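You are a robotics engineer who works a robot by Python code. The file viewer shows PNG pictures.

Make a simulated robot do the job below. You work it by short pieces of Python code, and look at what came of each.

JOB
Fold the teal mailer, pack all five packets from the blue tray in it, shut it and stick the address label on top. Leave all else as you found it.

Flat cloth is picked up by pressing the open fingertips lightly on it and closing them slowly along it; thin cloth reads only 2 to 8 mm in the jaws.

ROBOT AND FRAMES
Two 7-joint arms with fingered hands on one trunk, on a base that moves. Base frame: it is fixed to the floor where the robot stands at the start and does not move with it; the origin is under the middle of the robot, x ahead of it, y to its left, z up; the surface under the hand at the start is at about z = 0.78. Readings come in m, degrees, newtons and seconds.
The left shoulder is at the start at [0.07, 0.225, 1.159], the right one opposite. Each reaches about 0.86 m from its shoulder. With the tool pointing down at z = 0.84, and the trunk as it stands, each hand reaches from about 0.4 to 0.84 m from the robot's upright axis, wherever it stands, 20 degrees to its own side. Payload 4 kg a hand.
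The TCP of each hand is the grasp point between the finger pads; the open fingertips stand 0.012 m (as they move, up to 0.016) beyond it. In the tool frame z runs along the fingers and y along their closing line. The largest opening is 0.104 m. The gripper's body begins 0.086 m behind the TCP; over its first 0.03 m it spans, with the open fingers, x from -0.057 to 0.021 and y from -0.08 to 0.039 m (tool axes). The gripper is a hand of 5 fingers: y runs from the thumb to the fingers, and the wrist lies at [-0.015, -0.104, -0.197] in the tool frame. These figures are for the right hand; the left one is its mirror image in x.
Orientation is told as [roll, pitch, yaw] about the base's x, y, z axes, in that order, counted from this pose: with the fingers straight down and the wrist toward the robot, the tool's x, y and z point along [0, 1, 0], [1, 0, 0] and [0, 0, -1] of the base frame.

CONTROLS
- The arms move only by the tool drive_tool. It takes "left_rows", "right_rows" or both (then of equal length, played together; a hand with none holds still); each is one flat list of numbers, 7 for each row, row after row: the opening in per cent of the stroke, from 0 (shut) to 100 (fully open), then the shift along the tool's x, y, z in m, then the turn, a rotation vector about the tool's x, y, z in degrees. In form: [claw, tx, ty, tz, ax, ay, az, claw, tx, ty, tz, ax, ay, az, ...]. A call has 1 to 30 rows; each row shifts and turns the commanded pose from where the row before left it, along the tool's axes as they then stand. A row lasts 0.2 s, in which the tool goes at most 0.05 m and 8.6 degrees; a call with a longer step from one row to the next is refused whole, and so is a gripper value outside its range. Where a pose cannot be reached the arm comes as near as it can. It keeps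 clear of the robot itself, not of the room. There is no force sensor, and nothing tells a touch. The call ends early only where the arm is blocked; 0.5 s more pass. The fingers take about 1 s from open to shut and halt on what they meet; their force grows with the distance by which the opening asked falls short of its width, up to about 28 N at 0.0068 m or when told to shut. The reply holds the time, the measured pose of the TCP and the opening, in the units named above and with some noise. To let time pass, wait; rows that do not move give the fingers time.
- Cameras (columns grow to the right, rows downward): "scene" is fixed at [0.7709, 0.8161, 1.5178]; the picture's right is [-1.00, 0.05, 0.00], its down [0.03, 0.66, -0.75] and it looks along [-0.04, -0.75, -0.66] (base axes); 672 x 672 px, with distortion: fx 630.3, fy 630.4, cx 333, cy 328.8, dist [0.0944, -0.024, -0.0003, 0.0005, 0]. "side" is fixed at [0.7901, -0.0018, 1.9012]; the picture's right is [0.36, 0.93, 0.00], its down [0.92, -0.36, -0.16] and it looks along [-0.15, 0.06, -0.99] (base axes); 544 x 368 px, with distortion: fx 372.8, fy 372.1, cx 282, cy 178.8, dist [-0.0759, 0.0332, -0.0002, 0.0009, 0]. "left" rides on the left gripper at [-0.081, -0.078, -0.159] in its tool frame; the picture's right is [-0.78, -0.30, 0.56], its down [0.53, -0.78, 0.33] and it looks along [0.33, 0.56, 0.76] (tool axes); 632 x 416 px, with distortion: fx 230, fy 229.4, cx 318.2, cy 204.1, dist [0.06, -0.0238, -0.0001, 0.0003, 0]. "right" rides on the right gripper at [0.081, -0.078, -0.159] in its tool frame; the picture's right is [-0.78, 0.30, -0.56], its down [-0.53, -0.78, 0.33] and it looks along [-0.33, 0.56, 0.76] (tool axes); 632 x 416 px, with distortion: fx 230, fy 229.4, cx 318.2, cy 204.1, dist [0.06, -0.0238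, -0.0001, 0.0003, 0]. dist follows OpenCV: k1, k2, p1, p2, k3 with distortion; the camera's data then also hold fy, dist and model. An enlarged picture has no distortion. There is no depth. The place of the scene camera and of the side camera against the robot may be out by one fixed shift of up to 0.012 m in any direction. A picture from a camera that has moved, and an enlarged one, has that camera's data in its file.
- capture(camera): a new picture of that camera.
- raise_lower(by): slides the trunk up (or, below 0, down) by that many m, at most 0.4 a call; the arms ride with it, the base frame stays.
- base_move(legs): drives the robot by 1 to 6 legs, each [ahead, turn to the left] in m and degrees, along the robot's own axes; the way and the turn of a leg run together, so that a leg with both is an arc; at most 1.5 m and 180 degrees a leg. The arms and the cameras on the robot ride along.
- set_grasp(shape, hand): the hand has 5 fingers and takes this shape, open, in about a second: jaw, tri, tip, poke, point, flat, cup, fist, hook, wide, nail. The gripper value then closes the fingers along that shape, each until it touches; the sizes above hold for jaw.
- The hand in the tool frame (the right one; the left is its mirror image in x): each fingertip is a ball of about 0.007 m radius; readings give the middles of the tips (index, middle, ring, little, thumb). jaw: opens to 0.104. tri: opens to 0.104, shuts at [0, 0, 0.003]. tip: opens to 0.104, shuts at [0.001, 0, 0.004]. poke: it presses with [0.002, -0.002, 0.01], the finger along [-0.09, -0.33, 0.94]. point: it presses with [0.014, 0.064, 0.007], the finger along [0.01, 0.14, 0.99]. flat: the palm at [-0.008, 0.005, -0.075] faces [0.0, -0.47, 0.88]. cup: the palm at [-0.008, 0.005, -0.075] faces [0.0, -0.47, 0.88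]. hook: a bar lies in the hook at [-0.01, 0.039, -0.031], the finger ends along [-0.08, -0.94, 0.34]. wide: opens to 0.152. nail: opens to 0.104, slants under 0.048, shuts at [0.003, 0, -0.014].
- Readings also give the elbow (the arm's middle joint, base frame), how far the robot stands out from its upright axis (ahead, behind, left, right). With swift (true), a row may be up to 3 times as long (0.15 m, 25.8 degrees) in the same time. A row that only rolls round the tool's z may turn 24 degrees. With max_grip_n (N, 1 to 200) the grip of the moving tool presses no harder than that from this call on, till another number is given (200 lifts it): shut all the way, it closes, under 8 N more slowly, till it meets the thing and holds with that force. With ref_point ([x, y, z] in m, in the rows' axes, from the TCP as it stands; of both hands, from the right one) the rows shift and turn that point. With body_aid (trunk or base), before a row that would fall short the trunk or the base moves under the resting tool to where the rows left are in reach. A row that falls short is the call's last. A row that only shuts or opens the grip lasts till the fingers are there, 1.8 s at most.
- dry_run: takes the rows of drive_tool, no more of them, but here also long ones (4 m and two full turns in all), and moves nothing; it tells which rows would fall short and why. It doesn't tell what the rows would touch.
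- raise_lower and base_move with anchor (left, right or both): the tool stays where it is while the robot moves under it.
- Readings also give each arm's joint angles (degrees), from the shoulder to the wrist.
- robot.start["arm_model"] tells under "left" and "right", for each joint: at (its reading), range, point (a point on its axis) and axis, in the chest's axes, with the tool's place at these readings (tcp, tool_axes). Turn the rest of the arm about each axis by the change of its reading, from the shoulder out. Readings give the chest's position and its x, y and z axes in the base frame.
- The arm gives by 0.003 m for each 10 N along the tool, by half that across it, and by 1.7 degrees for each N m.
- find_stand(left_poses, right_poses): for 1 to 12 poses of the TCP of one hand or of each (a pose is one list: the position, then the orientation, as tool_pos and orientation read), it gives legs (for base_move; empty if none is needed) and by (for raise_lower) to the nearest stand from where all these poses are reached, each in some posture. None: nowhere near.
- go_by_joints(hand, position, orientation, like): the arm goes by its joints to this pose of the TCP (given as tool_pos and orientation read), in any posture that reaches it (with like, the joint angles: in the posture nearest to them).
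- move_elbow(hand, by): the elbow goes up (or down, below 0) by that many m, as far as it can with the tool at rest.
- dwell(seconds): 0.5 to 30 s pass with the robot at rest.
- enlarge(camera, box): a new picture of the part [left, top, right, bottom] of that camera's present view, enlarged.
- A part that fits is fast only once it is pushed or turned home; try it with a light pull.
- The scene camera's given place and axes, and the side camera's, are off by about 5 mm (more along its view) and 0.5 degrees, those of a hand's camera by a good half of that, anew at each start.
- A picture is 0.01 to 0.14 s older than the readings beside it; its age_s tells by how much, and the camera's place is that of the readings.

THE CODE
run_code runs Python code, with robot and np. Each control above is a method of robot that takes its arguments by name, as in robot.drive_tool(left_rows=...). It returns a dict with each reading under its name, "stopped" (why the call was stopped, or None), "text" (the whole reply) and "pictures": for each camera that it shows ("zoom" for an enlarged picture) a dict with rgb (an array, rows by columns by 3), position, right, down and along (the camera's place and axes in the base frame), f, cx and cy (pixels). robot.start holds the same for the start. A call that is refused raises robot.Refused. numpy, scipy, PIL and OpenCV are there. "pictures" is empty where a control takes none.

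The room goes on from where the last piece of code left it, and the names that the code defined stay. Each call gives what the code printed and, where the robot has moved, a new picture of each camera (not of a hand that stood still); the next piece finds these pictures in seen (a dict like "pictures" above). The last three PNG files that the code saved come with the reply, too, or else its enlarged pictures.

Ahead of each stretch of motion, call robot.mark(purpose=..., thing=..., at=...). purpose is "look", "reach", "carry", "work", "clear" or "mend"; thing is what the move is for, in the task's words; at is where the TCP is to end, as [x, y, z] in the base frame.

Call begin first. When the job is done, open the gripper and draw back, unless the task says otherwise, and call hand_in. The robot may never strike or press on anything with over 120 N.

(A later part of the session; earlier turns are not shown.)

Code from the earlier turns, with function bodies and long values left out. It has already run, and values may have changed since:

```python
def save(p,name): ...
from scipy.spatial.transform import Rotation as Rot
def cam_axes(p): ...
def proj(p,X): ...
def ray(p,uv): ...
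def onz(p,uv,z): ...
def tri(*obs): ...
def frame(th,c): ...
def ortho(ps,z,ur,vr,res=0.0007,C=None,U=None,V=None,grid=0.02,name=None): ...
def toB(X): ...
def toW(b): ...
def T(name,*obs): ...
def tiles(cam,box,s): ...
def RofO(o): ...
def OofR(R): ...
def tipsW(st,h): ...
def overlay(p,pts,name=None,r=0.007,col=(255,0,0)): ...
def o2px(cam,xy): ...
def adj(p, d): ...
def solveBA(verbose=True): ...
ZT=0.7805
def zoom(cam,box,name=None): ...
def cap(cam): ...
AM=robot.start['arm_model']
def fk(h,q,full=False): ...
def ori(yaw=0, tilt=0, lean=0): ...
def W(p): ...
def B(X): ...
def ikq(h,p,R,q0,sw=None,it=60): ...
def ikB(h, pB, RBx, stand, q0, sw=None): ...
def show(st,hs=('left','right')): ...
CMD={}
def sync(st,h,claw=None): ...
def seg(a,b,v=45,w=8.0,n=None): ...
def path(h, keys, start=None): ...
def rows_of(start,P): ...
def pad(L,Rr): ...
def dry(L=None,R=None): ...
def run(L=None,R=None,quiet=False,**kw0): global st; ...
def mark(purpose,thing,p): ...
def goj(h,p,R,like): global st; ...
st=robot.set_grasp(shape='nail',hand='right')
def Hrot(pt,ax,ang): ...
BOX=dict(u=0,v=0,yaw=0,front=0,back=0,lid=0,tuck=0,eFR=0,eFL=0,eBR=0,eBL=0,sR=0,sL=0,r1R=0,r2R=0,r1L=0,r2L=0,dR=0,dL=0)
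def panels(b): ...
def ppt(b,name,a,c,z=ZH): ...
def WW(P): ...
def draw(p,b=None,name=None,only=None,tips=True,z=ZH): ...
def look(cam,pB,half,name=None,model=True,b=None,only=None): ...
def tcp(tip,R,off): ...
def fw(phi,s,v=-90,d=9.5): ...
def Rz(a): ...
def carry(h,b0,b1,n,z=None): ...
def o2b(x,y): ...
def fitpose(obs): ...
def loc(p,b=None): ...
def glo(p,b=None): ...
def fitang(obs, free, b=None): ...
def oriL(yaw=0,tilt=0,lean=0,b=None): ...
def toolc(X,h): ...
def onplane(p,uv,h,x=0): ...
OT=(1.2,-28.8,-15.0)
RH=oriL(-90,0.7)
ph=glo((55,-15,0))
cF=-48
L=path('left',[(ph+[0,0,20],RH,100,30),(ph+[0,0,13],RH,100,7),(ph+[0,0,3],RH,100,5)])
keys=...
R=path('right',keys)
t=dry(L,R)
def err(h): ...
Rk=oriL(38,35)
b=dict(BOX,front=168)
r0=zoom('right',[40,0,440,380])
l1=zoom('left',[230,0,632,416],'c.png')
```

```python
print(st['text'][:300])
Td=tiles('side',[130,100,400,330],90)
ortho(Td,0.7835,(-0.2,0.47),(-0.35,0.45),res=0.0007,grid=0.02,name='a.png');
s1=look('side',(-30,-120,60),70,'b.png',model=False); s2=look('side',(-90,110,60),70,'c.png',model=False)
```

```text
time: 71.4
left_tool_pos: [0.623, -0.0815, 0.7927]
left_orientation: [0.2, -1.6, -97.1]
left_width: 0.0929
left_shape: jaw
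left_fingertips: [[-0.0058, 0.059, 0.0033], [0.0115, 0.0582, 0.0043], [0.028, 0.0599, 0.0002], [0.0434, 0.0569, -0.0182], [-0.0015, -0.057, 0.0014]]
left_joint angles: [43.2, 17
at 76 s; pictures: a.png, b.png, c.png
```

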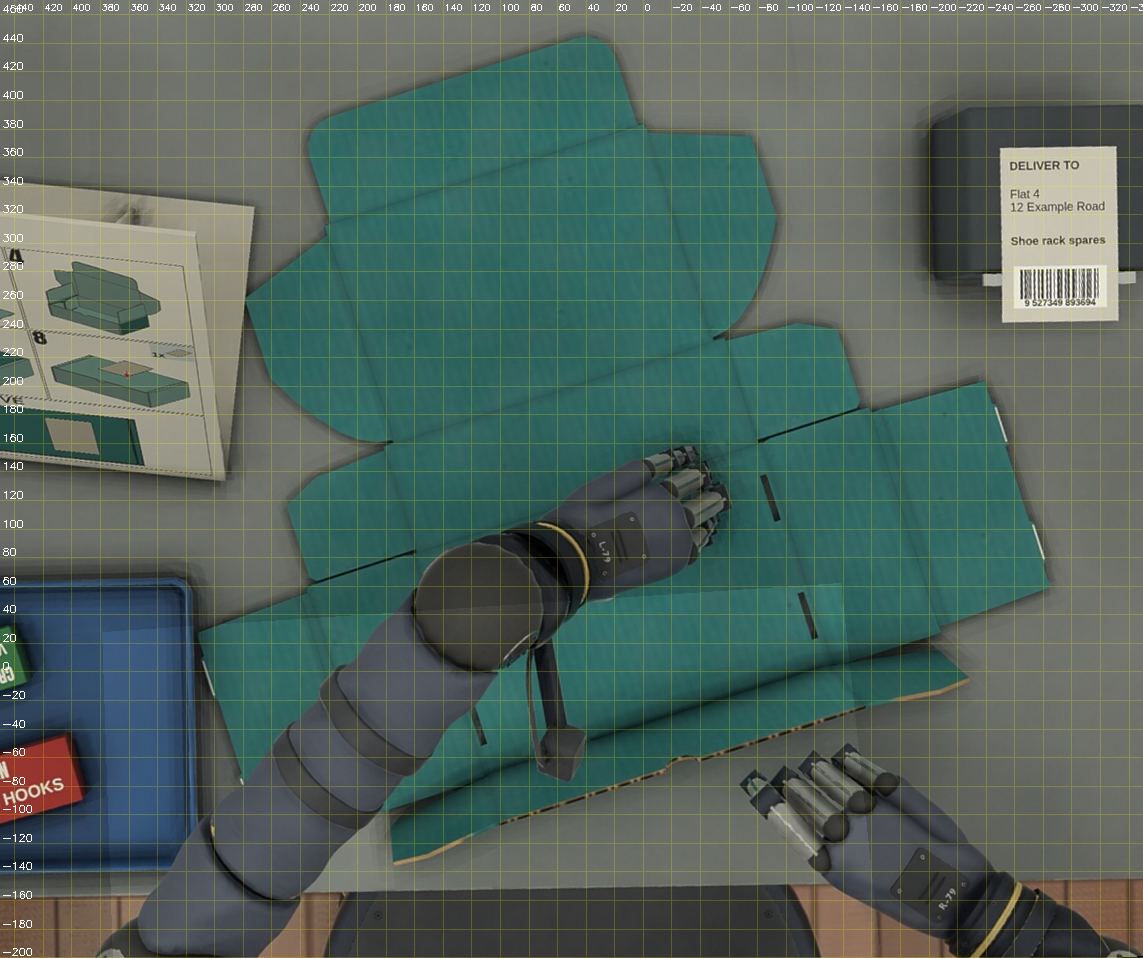

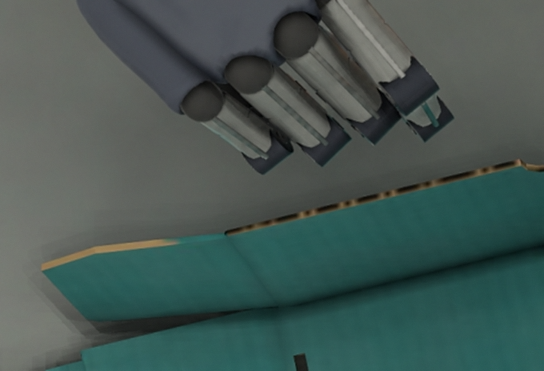

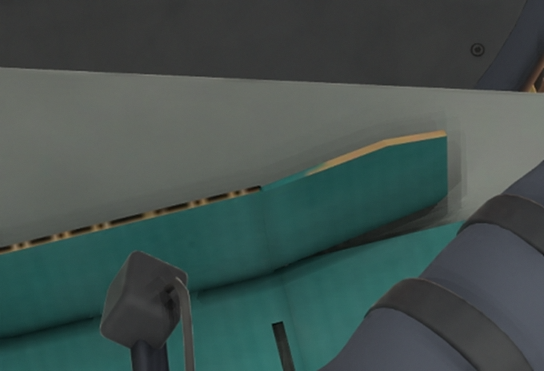

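```python
obs=[((43.3,-121.7),o2b(770,497.5)),((-43.3,-121.7),o2b(808,615)),((161,118),o2b(392,442)),((161,-118),o2b(714,339)),((76,-289),o2b(984,381)),((-76,-289),o2b(1049,587))]
x=fitpose(obs); BOX.update(u=x[0],v=x[1],yaw=x[2],front=80,eFR=-5,eFL=-5)
BOX.update(fitang([(s1,(226,233),'front',-159.5,-125.5),(s1,(42,267),'eFR',-141.5,-202.5),(s2,(261,188),'front',-159.5,125.5),(s2,(446,133),'eFL',-141.5,202.5),(l1,(535,82),'front',-159.5,10)],['front','eFR','eFL']))
```

```text
[43.3723 13.7556 17.7189] 0.4422019563243964
{'front': np.float64(78.8), 'eFR': np.float64(-8.7), 'eFL': np.float64(-8.6)} res mm [-0.6 -1.6 -0.9 -0.  -0.6 -1.7  0.1 -0.1 -2.5  0.9]
at 76 s; pictures: none, as the robot has not moved
```

```python
def ikscan(h,p,R,stand=stand,n=24):
    # all postures along the swivel with q6<0; returns those inside the limits
    Rc=Rz(stand[2]); c=np.array([stand[0],stand[1],stand[3]-ZT*1000]); out=[]
    for q1,q2,q3 in [(50,10,-30),(35,30,-50),(30,55,-60),(40,70,-80),(20,90,-60),(60,50,-100),(0,50,-40),(70,20,-80)]:
        for q5,q7 in [(60,-30),(0,50),(120,-90)]:
            q,e=ikq(h,Rc.T@(np.array(p)-c)/1000,Rc.T@R,[q1,q2,q3,90,q5,-60,q7],None,40)
            if e<1e-4:
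                lo,hi=np.array(AM[h]['range']).T; out.append((np.min(np.minimum(q-lo,hi-q)),q,Rc@fk(h,q,True)[2][3]*1000+c))
    out.sort(key=lambda t:-t[0]); return out
def rep(h,p,R,stand=stand,nm=''):
    o=ikscan(h,p,R,stand)
    print(nm,h,np.round(p),'NONE' if not o else (round(o[0][0]),np.round(o[0][1]),np.round(o[0][2])))
OI=(14,100,-25)
for bu in(-45,-70):
    for yaw,tl in[(90,16),(100,16)]:
        for tip in[(141,-108,12),(90,-108,62),(40,-108,48)]:
            Rk=ori(yaw,tl); rep('right',tcp(np.array(tip)+[bu,-45,0],Rk,OI),Rk,nm=f'{bu} {yaw}')
    for c,tl,ln in[(-30,11,0),(-30,0,-35),(30,0,0),(30,0,-35)]:
        rep('left',(bu-92,-45+c,85),ori(0,tl,ln),nm=f'{bu} pinch {c} {tl} {ln}')
for c,tl,ln in[(-30,11,0),(-30,5,-35),(30,5,0),(30,5,-35)]:
    rep('left',glo((-92,c,55)),oriL(0,tl,ln),nm=f'start pinch {c} {tl} {ln}')
```

```text
-45 90 right [ 110. -242.  -40.] (41, array([  53.,   38.,  -64.,   47.,  123.,  -74., -101.]), array([-168., -413.,  223.]))
-45 90 right [  59. -242.   10.] (44, array([ 46.,  50., -57.,  73., 120., -71., -88.]), array([-222., -468.,  232.]))
-45 90 right [   9. -242.   -4.] (47, array([ 35.,  55., -49.,  84., 117., -68., -86.]), array([-266., -487.,  221.]))
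-45 100 right [ 125. -238.  -40.] (20, array([  59.,   23.,  -52.,   22.,  107.,  -91., -114.]), array([-121., -340.,  228.]))
-45 100 right [  74. -238.   10.] (37, array([ 57.,  45., -70.,  61., 126., -78., -99.]), array([-179., -444.,  251.]))
-45 100 right [  24. -238.   -4.] (40, array([ 50.,  52., -66.,  74., 124., -73., -96.]), array([-220., -473.,  244.]))
-45 pinch -30 11 0 left [-137  -75   85] (11, array([   1.,   -9.,  -67.,  125.,  -47., -104.,   42.]), array([-378.,  153.,   56.]))
-45 pinch -30 0 -35 left [-137  -75   85] (7, array([-21., -13., -39., 137., -13., -78.,  32.]), array([-492.,  137.,   76.]))
-45 pinch 30 0 0 left [-137  -15   85] (7, array([  -4.,  -11.,  -53.,  134.,  -40., -108.,   26.]), array([-400.,  145.,   58.]))
-45 pinch 30 0 -35 left [-137  -15   85] NONE
-70 90 right [  85. -242.  -40.] (42, array([ 49.,  43., -62.,  57., 122., -71., -97.]), array([-193., -435.,  219.]))
-70 90 right [  34. -242.   10.] (44, array([ 39.,  52., -49.,  80., 116., -71., -85.]), array([-247., -477.,  221.]))
-70 90 right [ -16. -242.   -4.] (48, array([ 27.,  57., -42.,  90., 114., -67., -84.]), array([-290., -494.,  215.]))
-70 100 right [ 100. -238.  -40.] (33, array([  58.,   34.,  -71.,   40.,  126.,  -82., -109.]), array([-148., -394.,  232.]))
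-70 100 right [  49. -238.   10.] (39, array([ 53.,  49., -66.,  69., 125., -76., -96.]), array([-201., -461.,  247.]))
-70 100 right [  -1. -238.   -4.] (42, array([ 43.,  55., -59.,  81., 121., -73., -94.]), array([-244., -484.,  236.]))
-70 pinch -30 11 0 left [-162  -75   85] (13, array([  -5.,  -10.,  -69.,  127.,  -53., -102.,   40.]), array([-412.,  150.,   57.]))
-70 pinch -30 0 -35 left [-162  -75   85] (4, array([-27., -13., -41., 140., -16., -75.,  31.]), array([-525.,  138.,   89.]))
-70 pinch 30 0 0 left [-162  -15   85] (7, array([  -8.,  -11.,  -56.,  136.,  -44., -108.,   27.]), array([-426.,  146.,   59.]))
-70 pinch 30 0 -35 left [-162  -15   85] NONE
start pinch -30 11 0 left [-35. -43.  55.] (11, array([   9.,  -12.,  -53.,  111.,  -46., -101.,   52.]), array([-330.,  141.,   65.]))
start pinch -30 5 -35 left [-35. -43.  55.] (19, array([ -5.,  -3., -40., 125., -24., -73.,  65.]), array([-407.,  195.,   50.]))
start pinch 30 5 0 left [-53.  14.  55.] (9, array([   7.,   -6.,  -47.,  122.,  -38., -106.,   47.]), array([-337.,  178.,   56.]))
start pinch 30 5 -35 left [-53.  14.  55.] (11, array([-17.,  -7., -27., 133., -17., -68.,  48.]), array([-470.,  176.,   61.]))
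at 76 s; pictures: none, as the robot has not moved
```

```python
P1b=(-100,-45,0)
b0=(BOX['u'],BOX['v'],BOX['yaw'])
RHl=lambda b=None,lean=0: oriL(-92.5,0.7,lean,b)
p0=CMD['left'][0]
L=path('left',[(p0+[0,0,16],None,100,8),(glo((-55,-42,18)),RHl(),100,28),(glo((-66,-42,16.5)),RHl(),100,8)])
n=14
for k in range(1,n+1):
    f=k/n; g=f*f*(3-2*f)*0.5+f*0.5
    yaw=b0[2]+(P1b[2]-b0[2])*g
    w0=glo((-81.5,0,0)); w1=np.array([P1b[0]-81.5,P1b[1],0]); w=w0+(w1-w0)*g
    L.append((w+Rz(yaw)@np.array([81.5-68.5,-42,16.5]),Rz(yaw)@ori(-92.5,0.7),100))
R=path('right',[((-95,-190,115),ori(66,30),42,32),((-20,-400,120),ori(92,18),42,36)])
t=dry(L,R)
if 'every row' in t:
    mark('work','teal mailer',L[-1][0]); run(L,R); print(st['text'][:200])
    st=robot.set_grasp(shape='flat',hand='right'); CMD['right']=(CMD['right'][0],CMD['right'][1],100); print(st['right_fingertips'])
    Td=tiles('side',[110,80,400,300],90)
    ortho(Td,0.7835,(-0.25,0.42),(-0.40,0.40),res=0.0007,grid=0.02,name='a.png');
```

```text
dry 22 rows: every row is in reach
left fingertips at the last pose, as now bent (base frame): [[0.309, -0.11, 0.796], [0.324, -0.118, 0.795], [0.339, -0.127, 0.799], [0.354, -0.131, 0.818], [0.368, -0.01, 0.797]]
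right fingertips at the last pose, as now bent (base frame): [[0.352, -0.385, 0.923], [0.345, -0.428, 0.944], [0.357, -0.439, 0.951], [0.366, -0.446, 0.957], [0.33, -0.437, 0.906]]
left tcp [-168.2  -88.8   17. ] z [ 0.003 -0.009 -1.   ] y [-0.04  -0.999  0.009] w 0.0951 q [29.4, 15.8, -64.4, 119.1, 46.1, -77.4, -14.6] el [-227.  298.  103.]
   tips [[-177.5, -144.7, 13.6], [-159.0, -149.1, 13.4], [-142.6, -149.8, 17.4], [-127.2, -147.3, 35.8], [-166.4, -28.3, 15.8]]
right tcp [ -21.3 -399.6  119.2] z [-0.009  0.309 -0.951] y [-0.033  0.95   0.309] w 0.0439 q [94.2, 76.1, -114.6, 77.6, -28.1, 80.0, 72.8] el [-295. -544.  380.]
   tips [[-22.5, -376.4, 141.5], [-12.6, -417.7, 163.5], [4.6, -422.4, 169.6], [15.6, -426.1, 176.0], [-20.5, -433.5, 124.1]]
   err [ 0.3 -1.8  0.5] [ 0.2 -0.2  0.2]
   err [-1.3  0.4 -0.8] [ 0.  -0.1 -0. ]
time: 83.3
left_tool_pos: [0.3413, -0.0628, 0.7975]
left_orientation: [0.2, -0.5, -117.3]
left_width: 0.0951
left_shape: jaw
left_fingertips: [[-0.007, 0.0562, 0.0039], [0.0116, 0.0598, 0.0042], [0.02
[[0.0095, 0.0921, -0.0186], [-0.0102, 0.104, -0.0174], [-0.0314, 0.0935, -0.0187], [-0.0557, 0.0644, -0.0265], [0.0482, 0.0506, -0.0448]]
at 85 s; pictures: scene, right, left, side, a.png
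```

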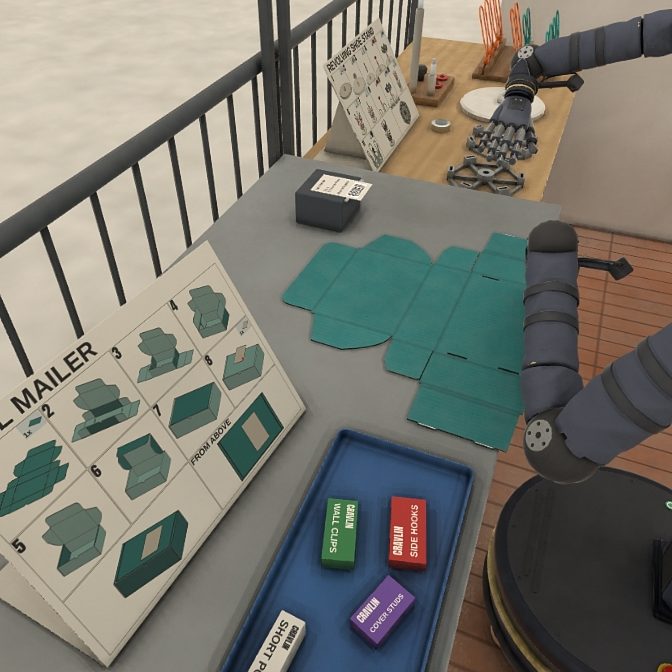

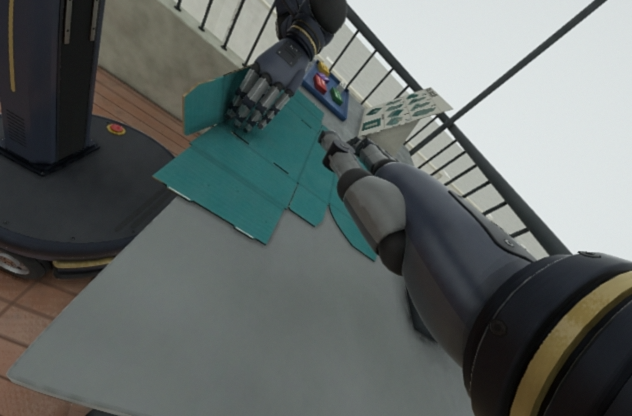

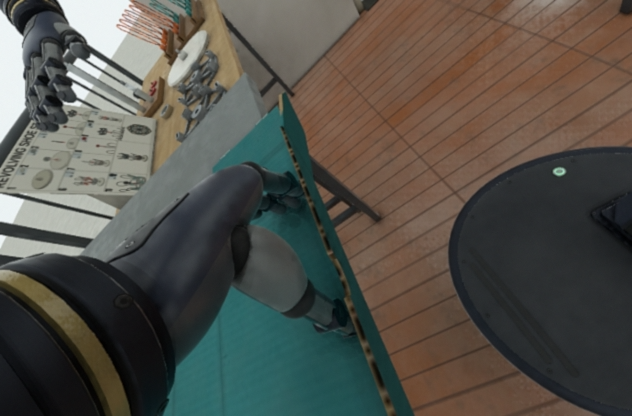

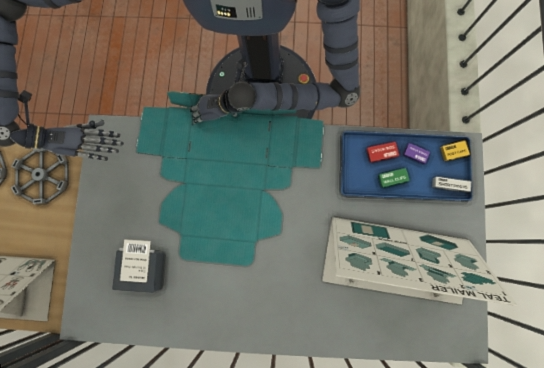

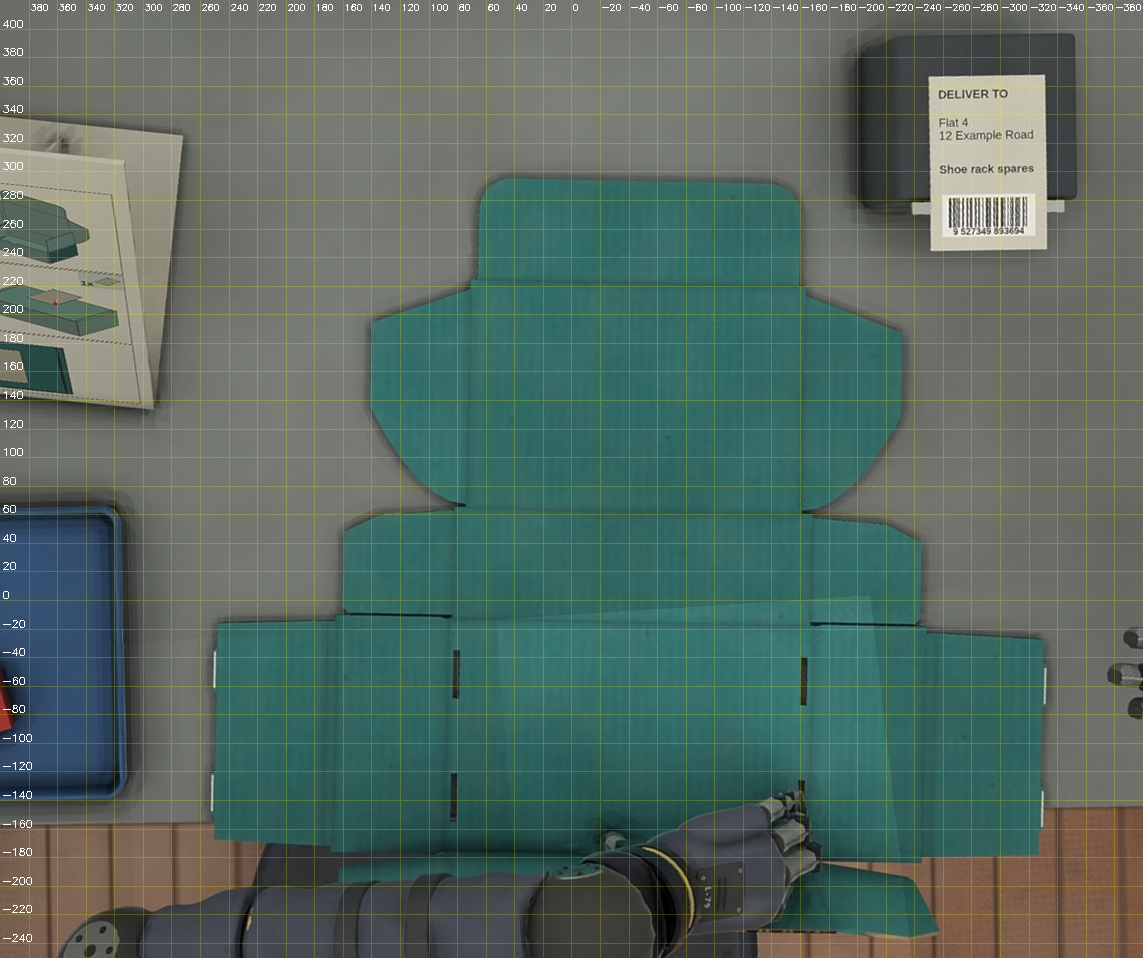

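```python
def o2b(x,y): return np.array([420-y*0.7,400-x*0.7])
obs=[((43.3,121.7),o2b(456.5,674)),((-43.3,121.7),o2b(454,797)),((43.3,-121.7),o2b(804,681)),((161,118),o2b(466,505)),((161,-118),o2b(802,511)),((76,-289),o2b(1043,640)),((-76,-289),o2b(1038,854)),((76,289),o2b(218,623))]
x=fitpose(obs); BOX.update(u=x[0],v=x[1],yaw=x[2])
print([np.round(loc(t),1) for t in B(tipsW(st,'left'))])
def about(pose,pt,ax,ang):
    Q=Rot.from_rotvec(np.array(ax,float)/np.linalg.norm(ax)*np.radians(ang)).as_matrix(); pt=np.array(pt,float)
    return (pt+Q@(pose[0]-pt),Q@pose[1],pose[2])
p0,R1,_=CMD['left']; base=(np.array([p0[0]+1.0,p0[1],12.0]),R1,100)
EDGE=(-151.0,-85,0); EAX=(-0.017,1,0)
L=[base]+[about(base,EDGE,EAX,-b) for b in (4,8,12,15,18)]
OFM=(-10.2,104,-17.4); OFT=(48.2,50.6,-44.8)
Rk=oriL(93,20)
R=path('right',[(tcp(glo((150,-245,40)),Rk,OFM),Rk,100,32),(tcp(glo((150,-225,14)),Rk,OFM),Rk,100,17)])
print(np.round([loc(R[-1][0]+Rk@np.array(t)*1000) for t in st['right_fingertips']]))
t=dry(L,R)
if 'every row' in t:
    mark('reach','back wall of the teal mailer',R[-1][0]); run(L,R)
    r1=zoom('right',[100,60,460,340],'a.png'); s1=look('scene',glo((150,0,20)),260,'b.png',model=False)
```

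```text
[-97.1754 -40.1312  -1.1339] 1.0906175330868138
[array([ -77.3, -105.1,   14.9]), array([ -60.1, -107.6,   13.9]), array([ -43.8, -108. ,   17.9]), array([ -28.4, -105.1,   36.3]), array([-70.4,  12.6,  15.8])]
[[ 131. -238.   11.]
 [ 150. -225.   14.]
 [ 172. -234.   12.]
 [ 198. -263.    9.]
 [  95. -288.   21.]]
dry 7 rows: every row is in reach
left fingertips at the last pose, as now bent (base frame): [[0.309, -0.109, 0.783], [0.323, -0.117, 0.787], [0.336, -0.125, 0.796], [0.345, -0.127, 0.819], [0.368, -0.007, 0.788]]
right fingertips at the last pose, as now bent (base frame): [[0.437, -0.317, 0.799], [0.463, -0.316, 0.797], [0.478, -0.333, 0.798], [0.49, -0.365, 0.802], [0.394, -0.348, 0.806]]
left tcp [-169.2  -86.9   10.6] z [ 0.308 -0.02  -0.951] y [-0.042 -0.999  0.007] w 0.0945 q [26.0, 17.7, -72.3, 126.6, 23.1, -74.5, -13.8] el [-247.  307.   89.]
   tips [[-175.2, -145.6, 6.2], [-159.4, -147.1, 10.6], [-145.1, -147.8, 19.5], [-136.0, -145.0, 41.7], [-166.1, -28.1, 9.3]]
right tcp [  39.8 -358.2  -38. ] z [-0.011  0.343 -0.939] y [-0.026  0.939  0.344] w 0.0962 q [70.1, 51.1, -114.2, 46.7, -12.0, 77.7, 53.5] el [-185. -470.  296.]
   tips [[25.8, -277.4, 18.1], [48.1, -264.6, 16.1], [69.3, -274.5, 17.4], [93.7, -298.7, 21.8], [-1.2, -322.5, 25.9]]
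   err [1.2 0.2 4.3] [-0.8  0.   0.1]
   err [-1.3  1.9 -0.1] [ 0.1  0.1 -0.2]
at 89 s; pictures: scene, right, left, side, a.png, b.png
```

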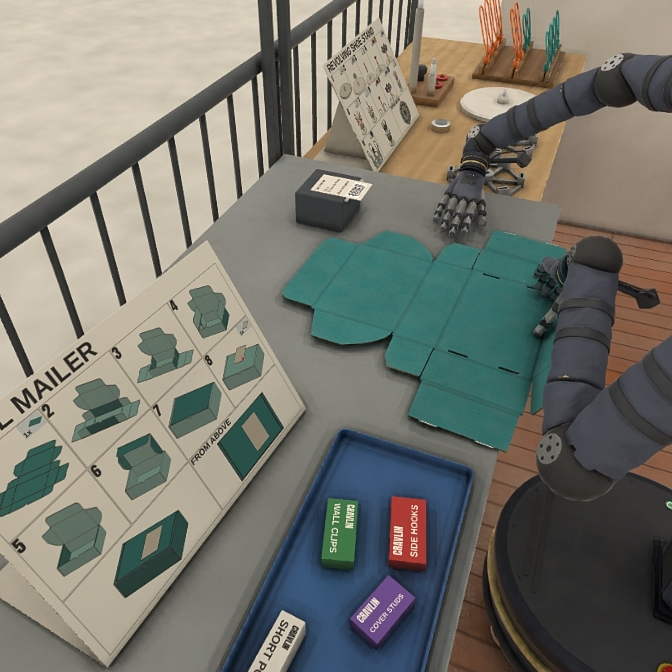

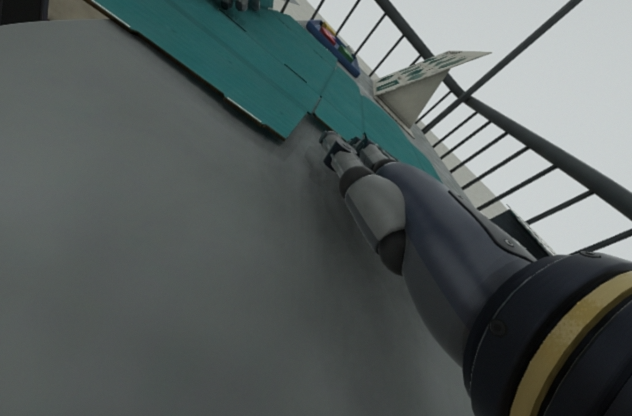

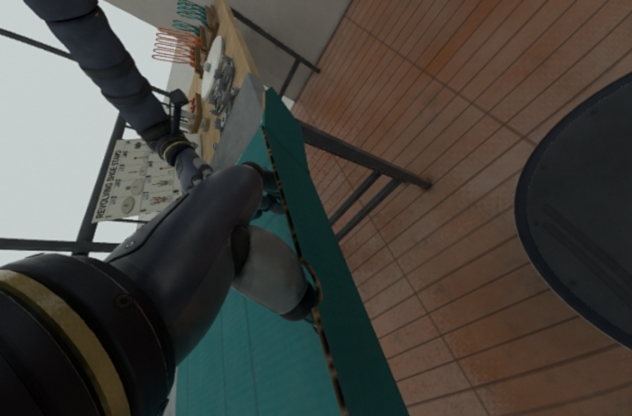

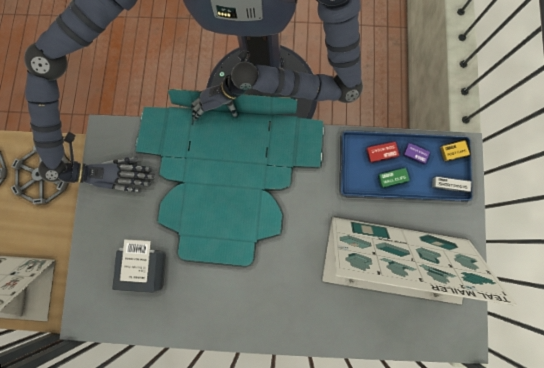

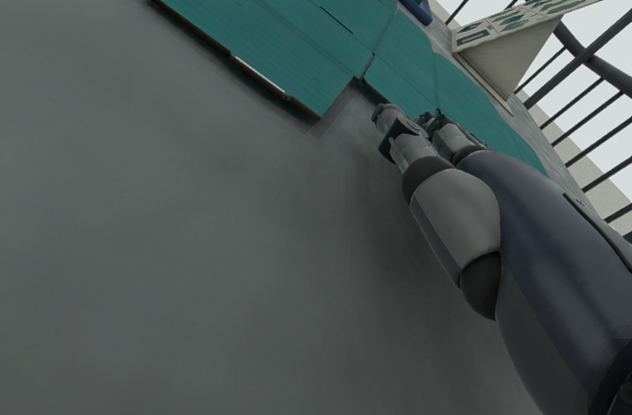

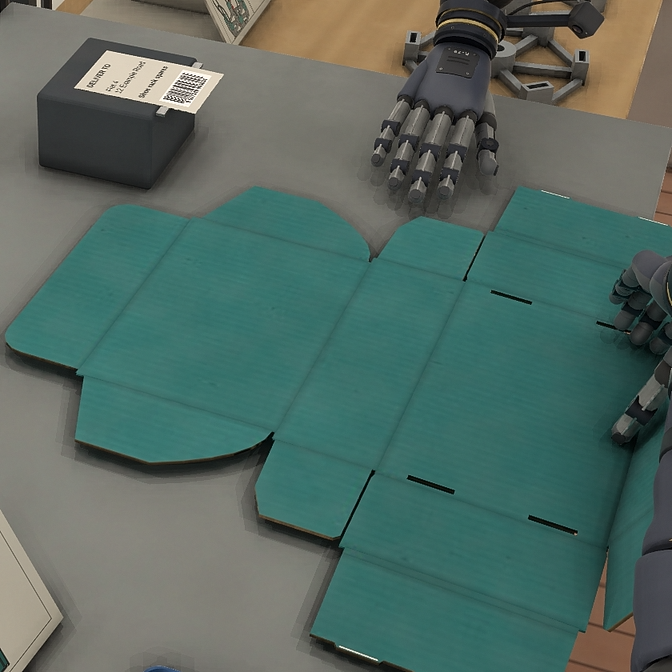

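```python
print(st['right_fingertips'],st['left_fingertips'])
sd=look('side',glo((150,-180,10)),130,'a.png',model=False)
rz=zoom('right',[200,60,400,190],'b.png')
for nm,a,b in [('flap far corner',(515,185),(319,116)),('ear near tip',(484,232),(362,77))]:
    X,e=tri((s1,a),(r1,b)); print(nm,loc(B(X)),e)
```

```text
[[0.0118, 0.0955, -0.0248], [-0.0108, 0.1063, -0.0187], [-0.0317, 0.0969, -0.0236], [-0.0554, 0.075, -0.0363], [0.0401, 0.0566, -0.0473]] [[-0.0048, 0.0589, 0.0035], [0.0116, 0.0598, 0.0042], [0.028, 0.0599, 0.0002], [0.0434, 0.0569, -0.0182], [0.0004, -0.0589, 0.0011]]
flap far corner [  75.22   -289.3597    8.4308] [0.0025918841558818656, 0.0025918841558819857]
ear near tip [  83.403  -201.9521    9.8671] [0.0012929818940143583, 0.0012929818940143269]
at 91 s; pictures: a.png, b.png
```

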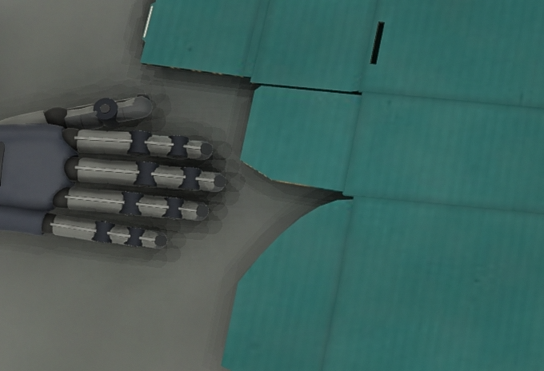

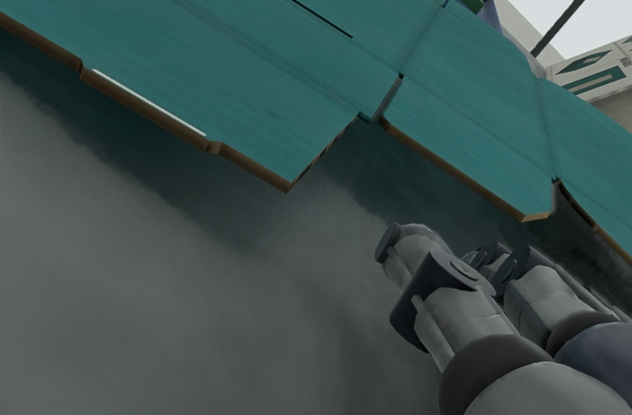

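```python
p0,R1,_=CMD['left']
run(path('left',[(p0+[-0.5,0,-4.5],R1,100,1.6)]))
rz=zoom('right',[200,60,400,190],'a.png'); s1=look('scene',glo((150,0,20)),260,'b.png',model=False)
```

```text
left tcp [-171.8  -87.5    6.8] z [ 0.312 -0.019 -0.95 ] y [-0.045 -0.999  0.005] w 0.094 q [25.6, 18.1, -72.7, 126.3, 22.6, -73.5, -14.1] el [-247.  312.   90.]
   tips [[-178.3, -138.2, -0.2], [-162.7, -148.1, 6.7], [-147.9, -148.5, 15.7], [-138.9, -145.8, 37.9], [-168.4, -28.7, 5.6]]
   err [-0.9 -0.5  5. ] [-0.7 -0.2 -0.1]
at 95 s; pictures: scene, left, side, a.png, b.png
```

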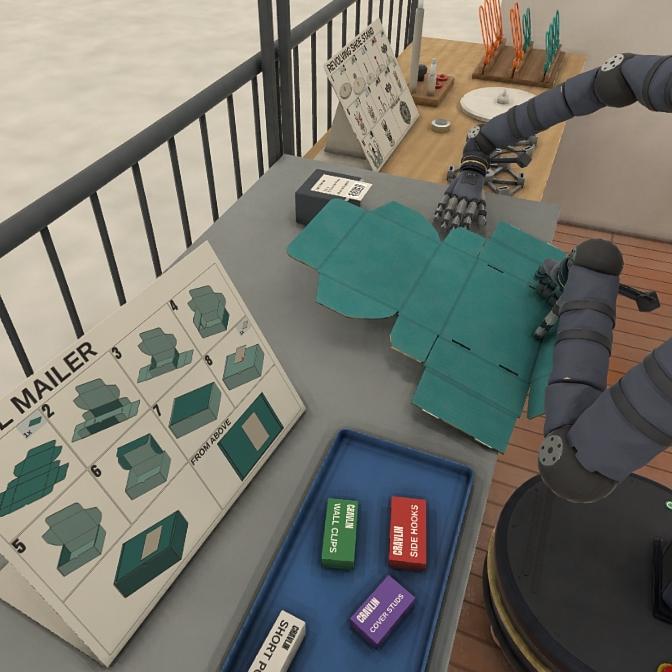

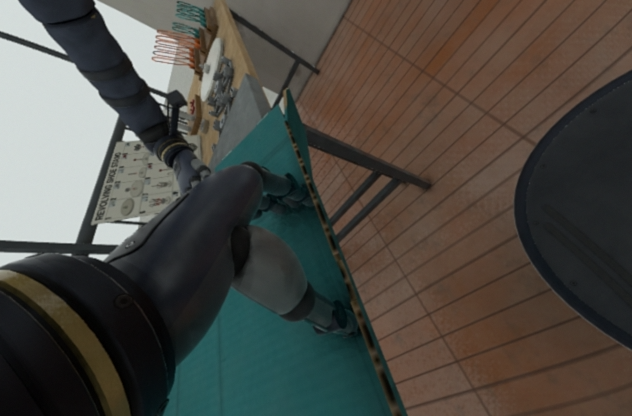

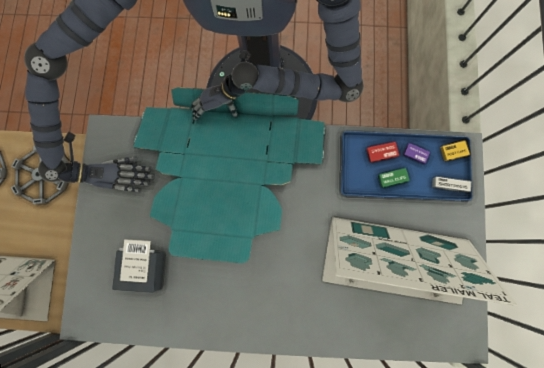

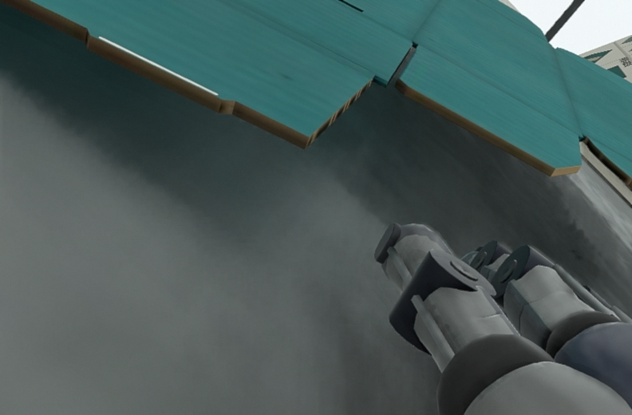

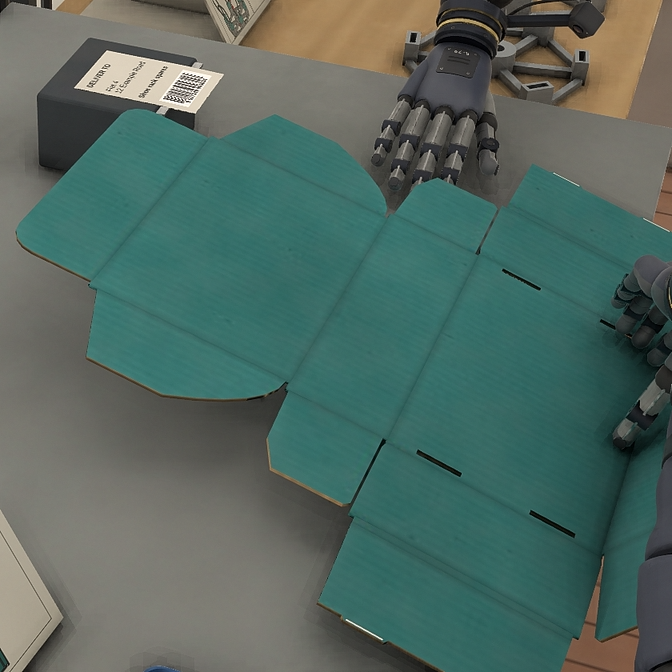

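```python
OFT=(40.1,56.6,-47.3)
def bw(phi,s,c,d=9.5):
    a=np.radians(phi); return (81.5+s*np.cos(a)+d*np.sin(a),c,1.5+s*np.sin(a)-d*np.cos(a))
Rk=oriL(94,20)
R=path('right',[(tcp(glo((118,-225,24)),Rk,OFT),Rk,100,24),(tcp(glo((138,-150,24)),Rk,OFT),Rk,100,26),(tcp(glo((144,-94,25)),Rk,OFT),Rk,100,20)])
p0,R1,_=CMD['left']; RHb=oriL(-92,0,0)
RHb=about((np.zeros(3),oriL(-92,1.8),0),(0,0,0),Rz(BOX['yaw'])[:,1],-22)[1]; ph=glo((-22,0,0))
L=[CMD['left']]*(len(R)-1)+path('left',[(p0+[4,3,14],R1,100,7),(ph+[-8,-8,26],RHb,100,20),(ph+[0,0,15],RHb,100,8),(ph+[0,0,5],RHb,100,5)])
print(np.round([loc(L[-1][0]+RHb@np.array(t)*1000) for t in robot.start['left_fingertips']],1))
t=dry(L,R)
if 'every row' in t:
    mark('reach','back wall of the teal mailer',R[-1][0]); run(L,R); print(st['right_fingertips'])
    b=dict(BOX,back=30); look('side',glo((60,0,20)),240,'a.png',b=b); look('scene',glo((100,0,20)),260,'b.png',b=b)
```

```text
[[-29.1 -57.    0.9]
 [-12.2 -59.2   6.7]
 [  1.4 -60.8  16.3]
 [  8.9 -57.8  39. ]
 [-18.5  58.5   2.6]]
dry 18 rows: every row is in reach
left fingertips at the last pose, as now bent (base frame): [[0.38, -0.081, 0.781], [0.389, -0.096, 0.788], [0.401, -0.103, 0.798], [0.408, -0.104, 0.822], [0.434, 0.013, 0.785]]
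right fingertips at the last pose, as now bent (base frame): [[0.557, -0.166, 0.798], [0.583, -0.164, 0.796], [0.598, -0.181, 0.797], [0.61, -0.213, 0.801], [0.514, -0.197, 0.805]]
left tcp [-122.5  -41.3   14.6] z [ 0.383 -0.033 -0.923] y [-0.061 -0.998  0.01 ] w 0.0977 q [28.6, 27.5, -67.8, 127.3, 29.5, -66.4, -20.9] el [-242.  360.  119.]
   tips [[-129.1, -99.9, 10.1], [-114.7, -100.4, 16.2], [-100.3, -102.5, 25.8], [-93.0, -99.7, 48.7], [-115.4, 19.1, 13.9]]
right tcp [  86.4 -172.9  -39.8] z [-0.014  0.34  -0.94 ] y [-0.043  0.939  0.34 ] w 0.0962 q [72.8, 37.2, -113.8, 57.6, -12.8, 57.6, 65.1] el [-133. -408.  289.]
   tips [[70.9, -92.2, 16.0], [92.9, -78.9, 14.0], [114.2, -88.5, 15.4], [139.0, -112.3, 20.0], [44.5, -137.6, 23.9]]
   err [-3.4 -1.6  9.6] [ 0.3 -0.6  0.2]
   err [-0.5 -1.  -1. ] [-0.1 -0.1 -0.3]
[[0.0118, 0.0955, -0.0248], [-0.0108, 0.1063, -0.0187], [-0.0317, 0.0969, -0.0236], [-0.0554, 0.075, -0.0363], [0.0401, 0.0566, -0.0473]]
at 101 s; pictures: scene, right, left, side, a.png, b.png
```

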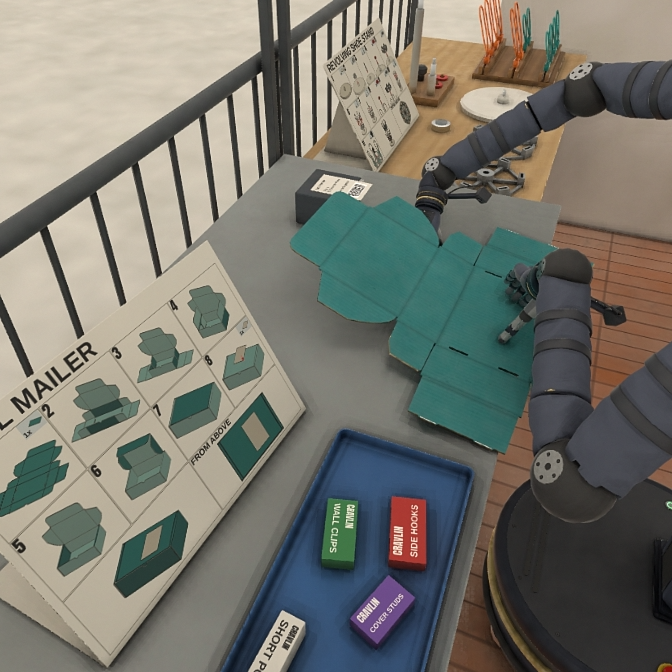

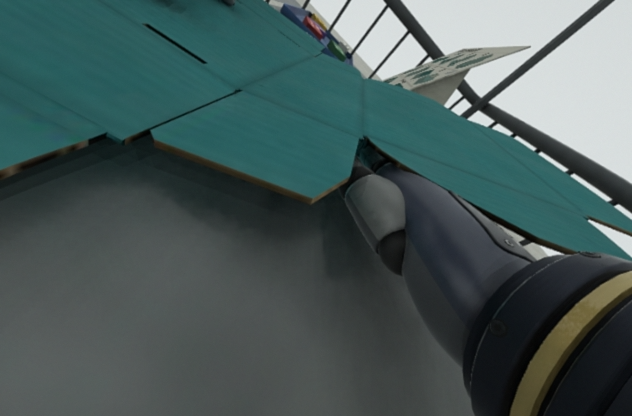

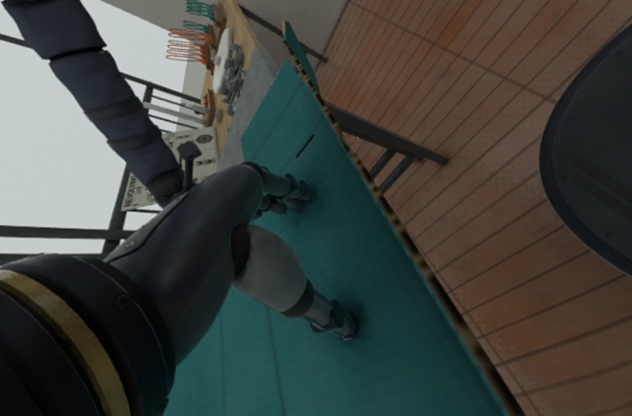

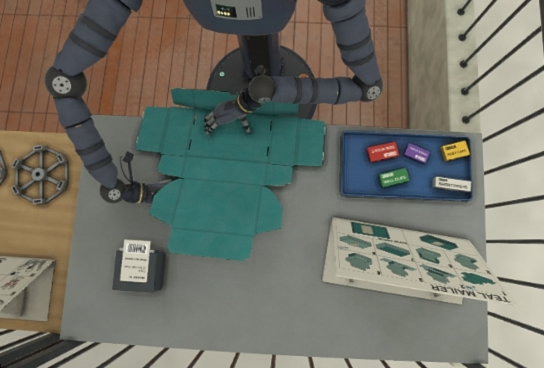

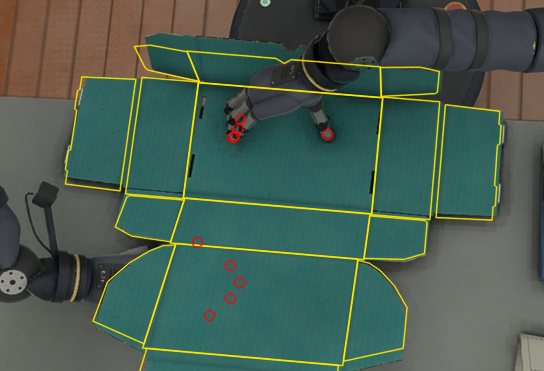

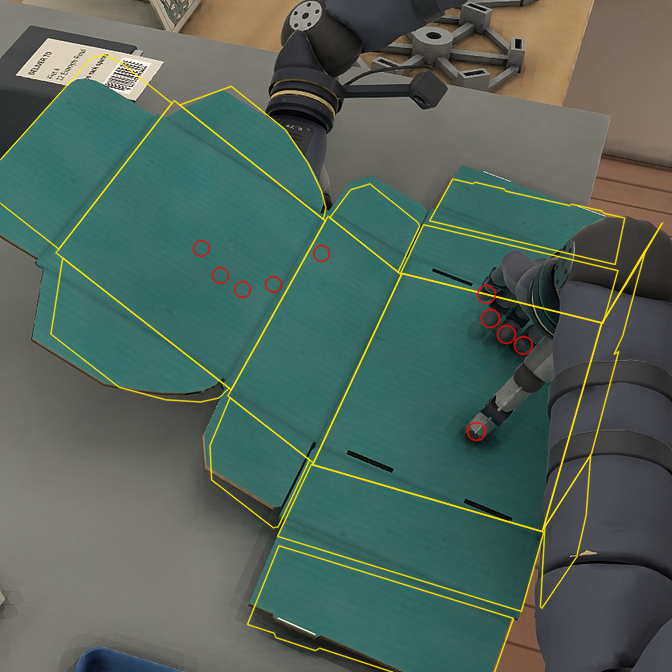

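```python
cB=-94
R=path('right',[(tcp(glo(bw(phi,s,cB)),Rk,OFT),Rk,100,30) for phi,s in [(36,69),(45,71),(55,72),(65,71),(75,69),(85,66),(95,63)]])
t=dry(None,R)
if 'every row' in t:
    mark('work','back wall of the teal mailer',R[-1][0]); run(None,R); print(st['right_fingertips']); show(st,['left']); print(err('left'))
    b=dict(BOX,back=95); look('side',glo((20,0,40)),240,'a.png',b=b); look('scene',glo((60,0,80)),260,'b.png',b=b)
```

```text
dry 7 rows: every row is in reach
right fingertips at the last pose, as now bent (base frame): [[0.504, -0.14, 0.838], [0.53, -0.138, 0.836], [0.546, -0.155, 0.838], [0.558, -0.187, 0.841], [0.462, -0.171, 0.845]]
right tcp [  29.4 -170.7    1. ] z [-0.017  0.34  -0.94 ] y [-0.033  0.94   0.34 ] w 0.0962 q [80.7, 49.1, -118.2, 81.5, -15.9, 47.1, 70.1] el [-167. -461.  328.]
   tips [[14.9, -89.8, 56.9], [37.0, -76.7, 54.7], [58.3, -86.5, 56.0], [82.9, -110.5, 60.4], [-7.3, -133.6, 65.5]]
   err [ 1.1  0.1 -0.3] [-0.1  0.3 -0.8]
[[0.0118, 0.0955, -0.0248], [-0.0108, 0.1063, -0.0187], [-0.0317, 0.0969, -0.0236], [-0.0554, 0.075, -0.0363], [0.0356, 0.058, -0.0474]]
left tcp [-122.5  -40.8   15.1] z [ 0.38  -0.029 -0.925] y [-0.071 -0.997  0.002] w 0.0991 q [28.3, 27.1, -67.2, 127.3, 30.1, -67.4, -22.0] el [-243.  362.  116.]
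   tips [[-132.1, -100.6, 10.4], [-115.3, -101.5, 15.5], [-100.9, -102.4, 25.7], [-93.5, -99.9, 48.6], [-119.4, 19.5, 13.6]]
[-3.3526 -1.1151 10.1   ]
at 103 s; pictures: scene, right, left, side, a.png, b.png
```

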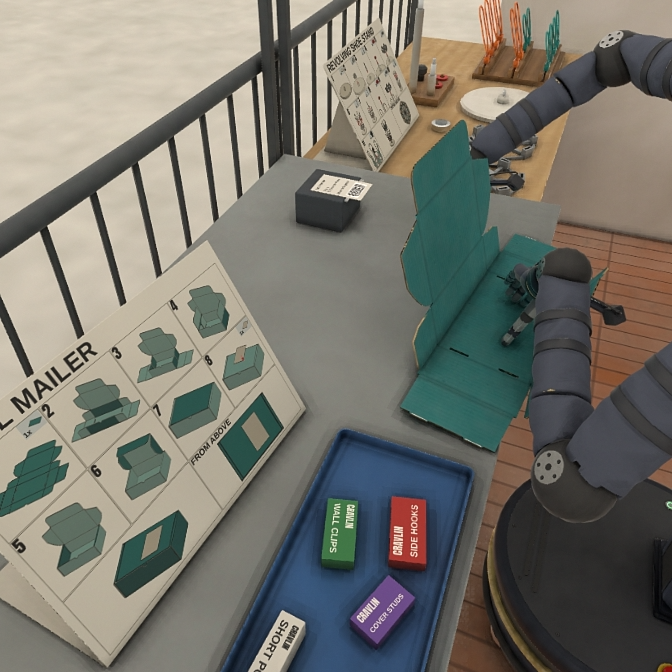

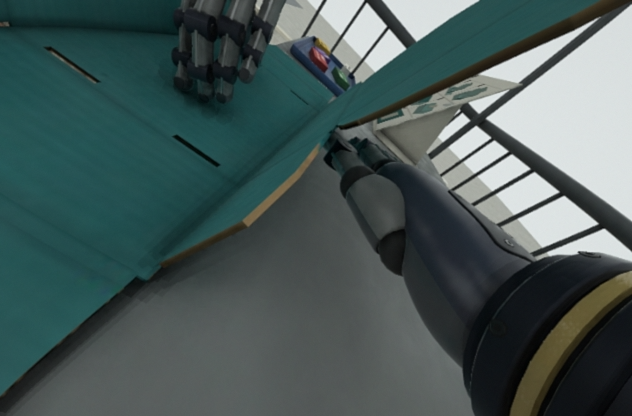

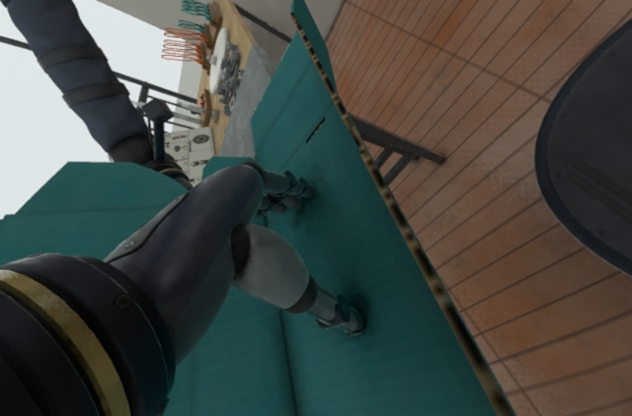

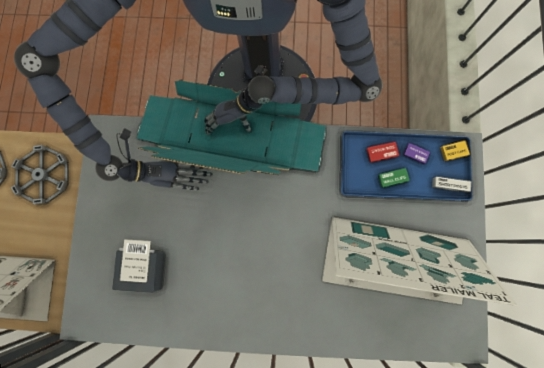

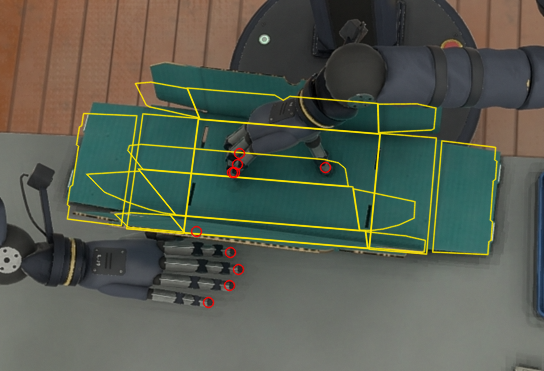

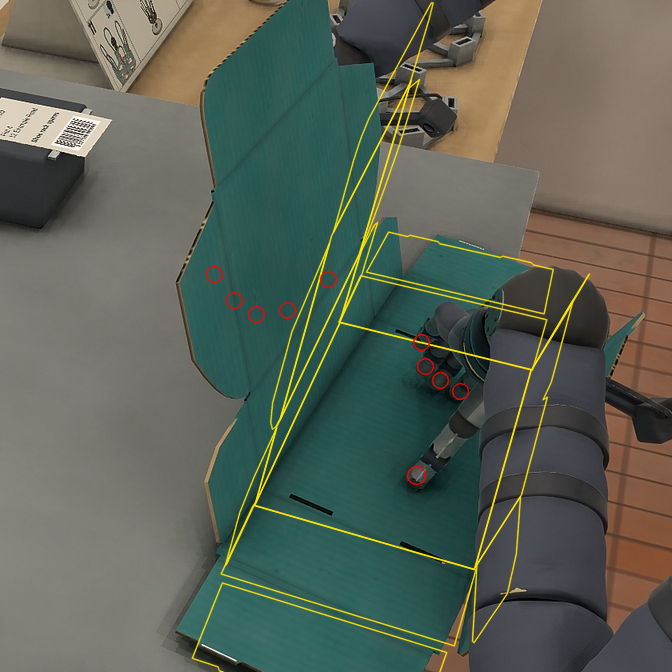

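```python
_pan=panels
def panels(b):
    P=_pan(dict(b,u=0,v=0,yaw=0))
    G=Hrot((0,0,0),(0,0,1),b['yaw'])@Hrot((0,0,0),(0,-1,0),b.get('pitch',0))@Hrot((0,0,0),(1,0,0),b.get('roll',0));G[:3,3]+=[b['u'],b['v'],b.get('z',0)]
    return {k:(G@M,pl) for k,(M,pl) in P.items()}
BOX.update(pitch=0,roll=0,z=0)
sA=look('side',glo((10,0,20)),215,'a.png',model=False); sB=look('scene',glo((30,100,80)),200,'b.png',model=False); rA=zoom('right',[0,0,420,280],'c.png')
```

```text
at 103 s; pictures: a.png, b.png, c.png
```

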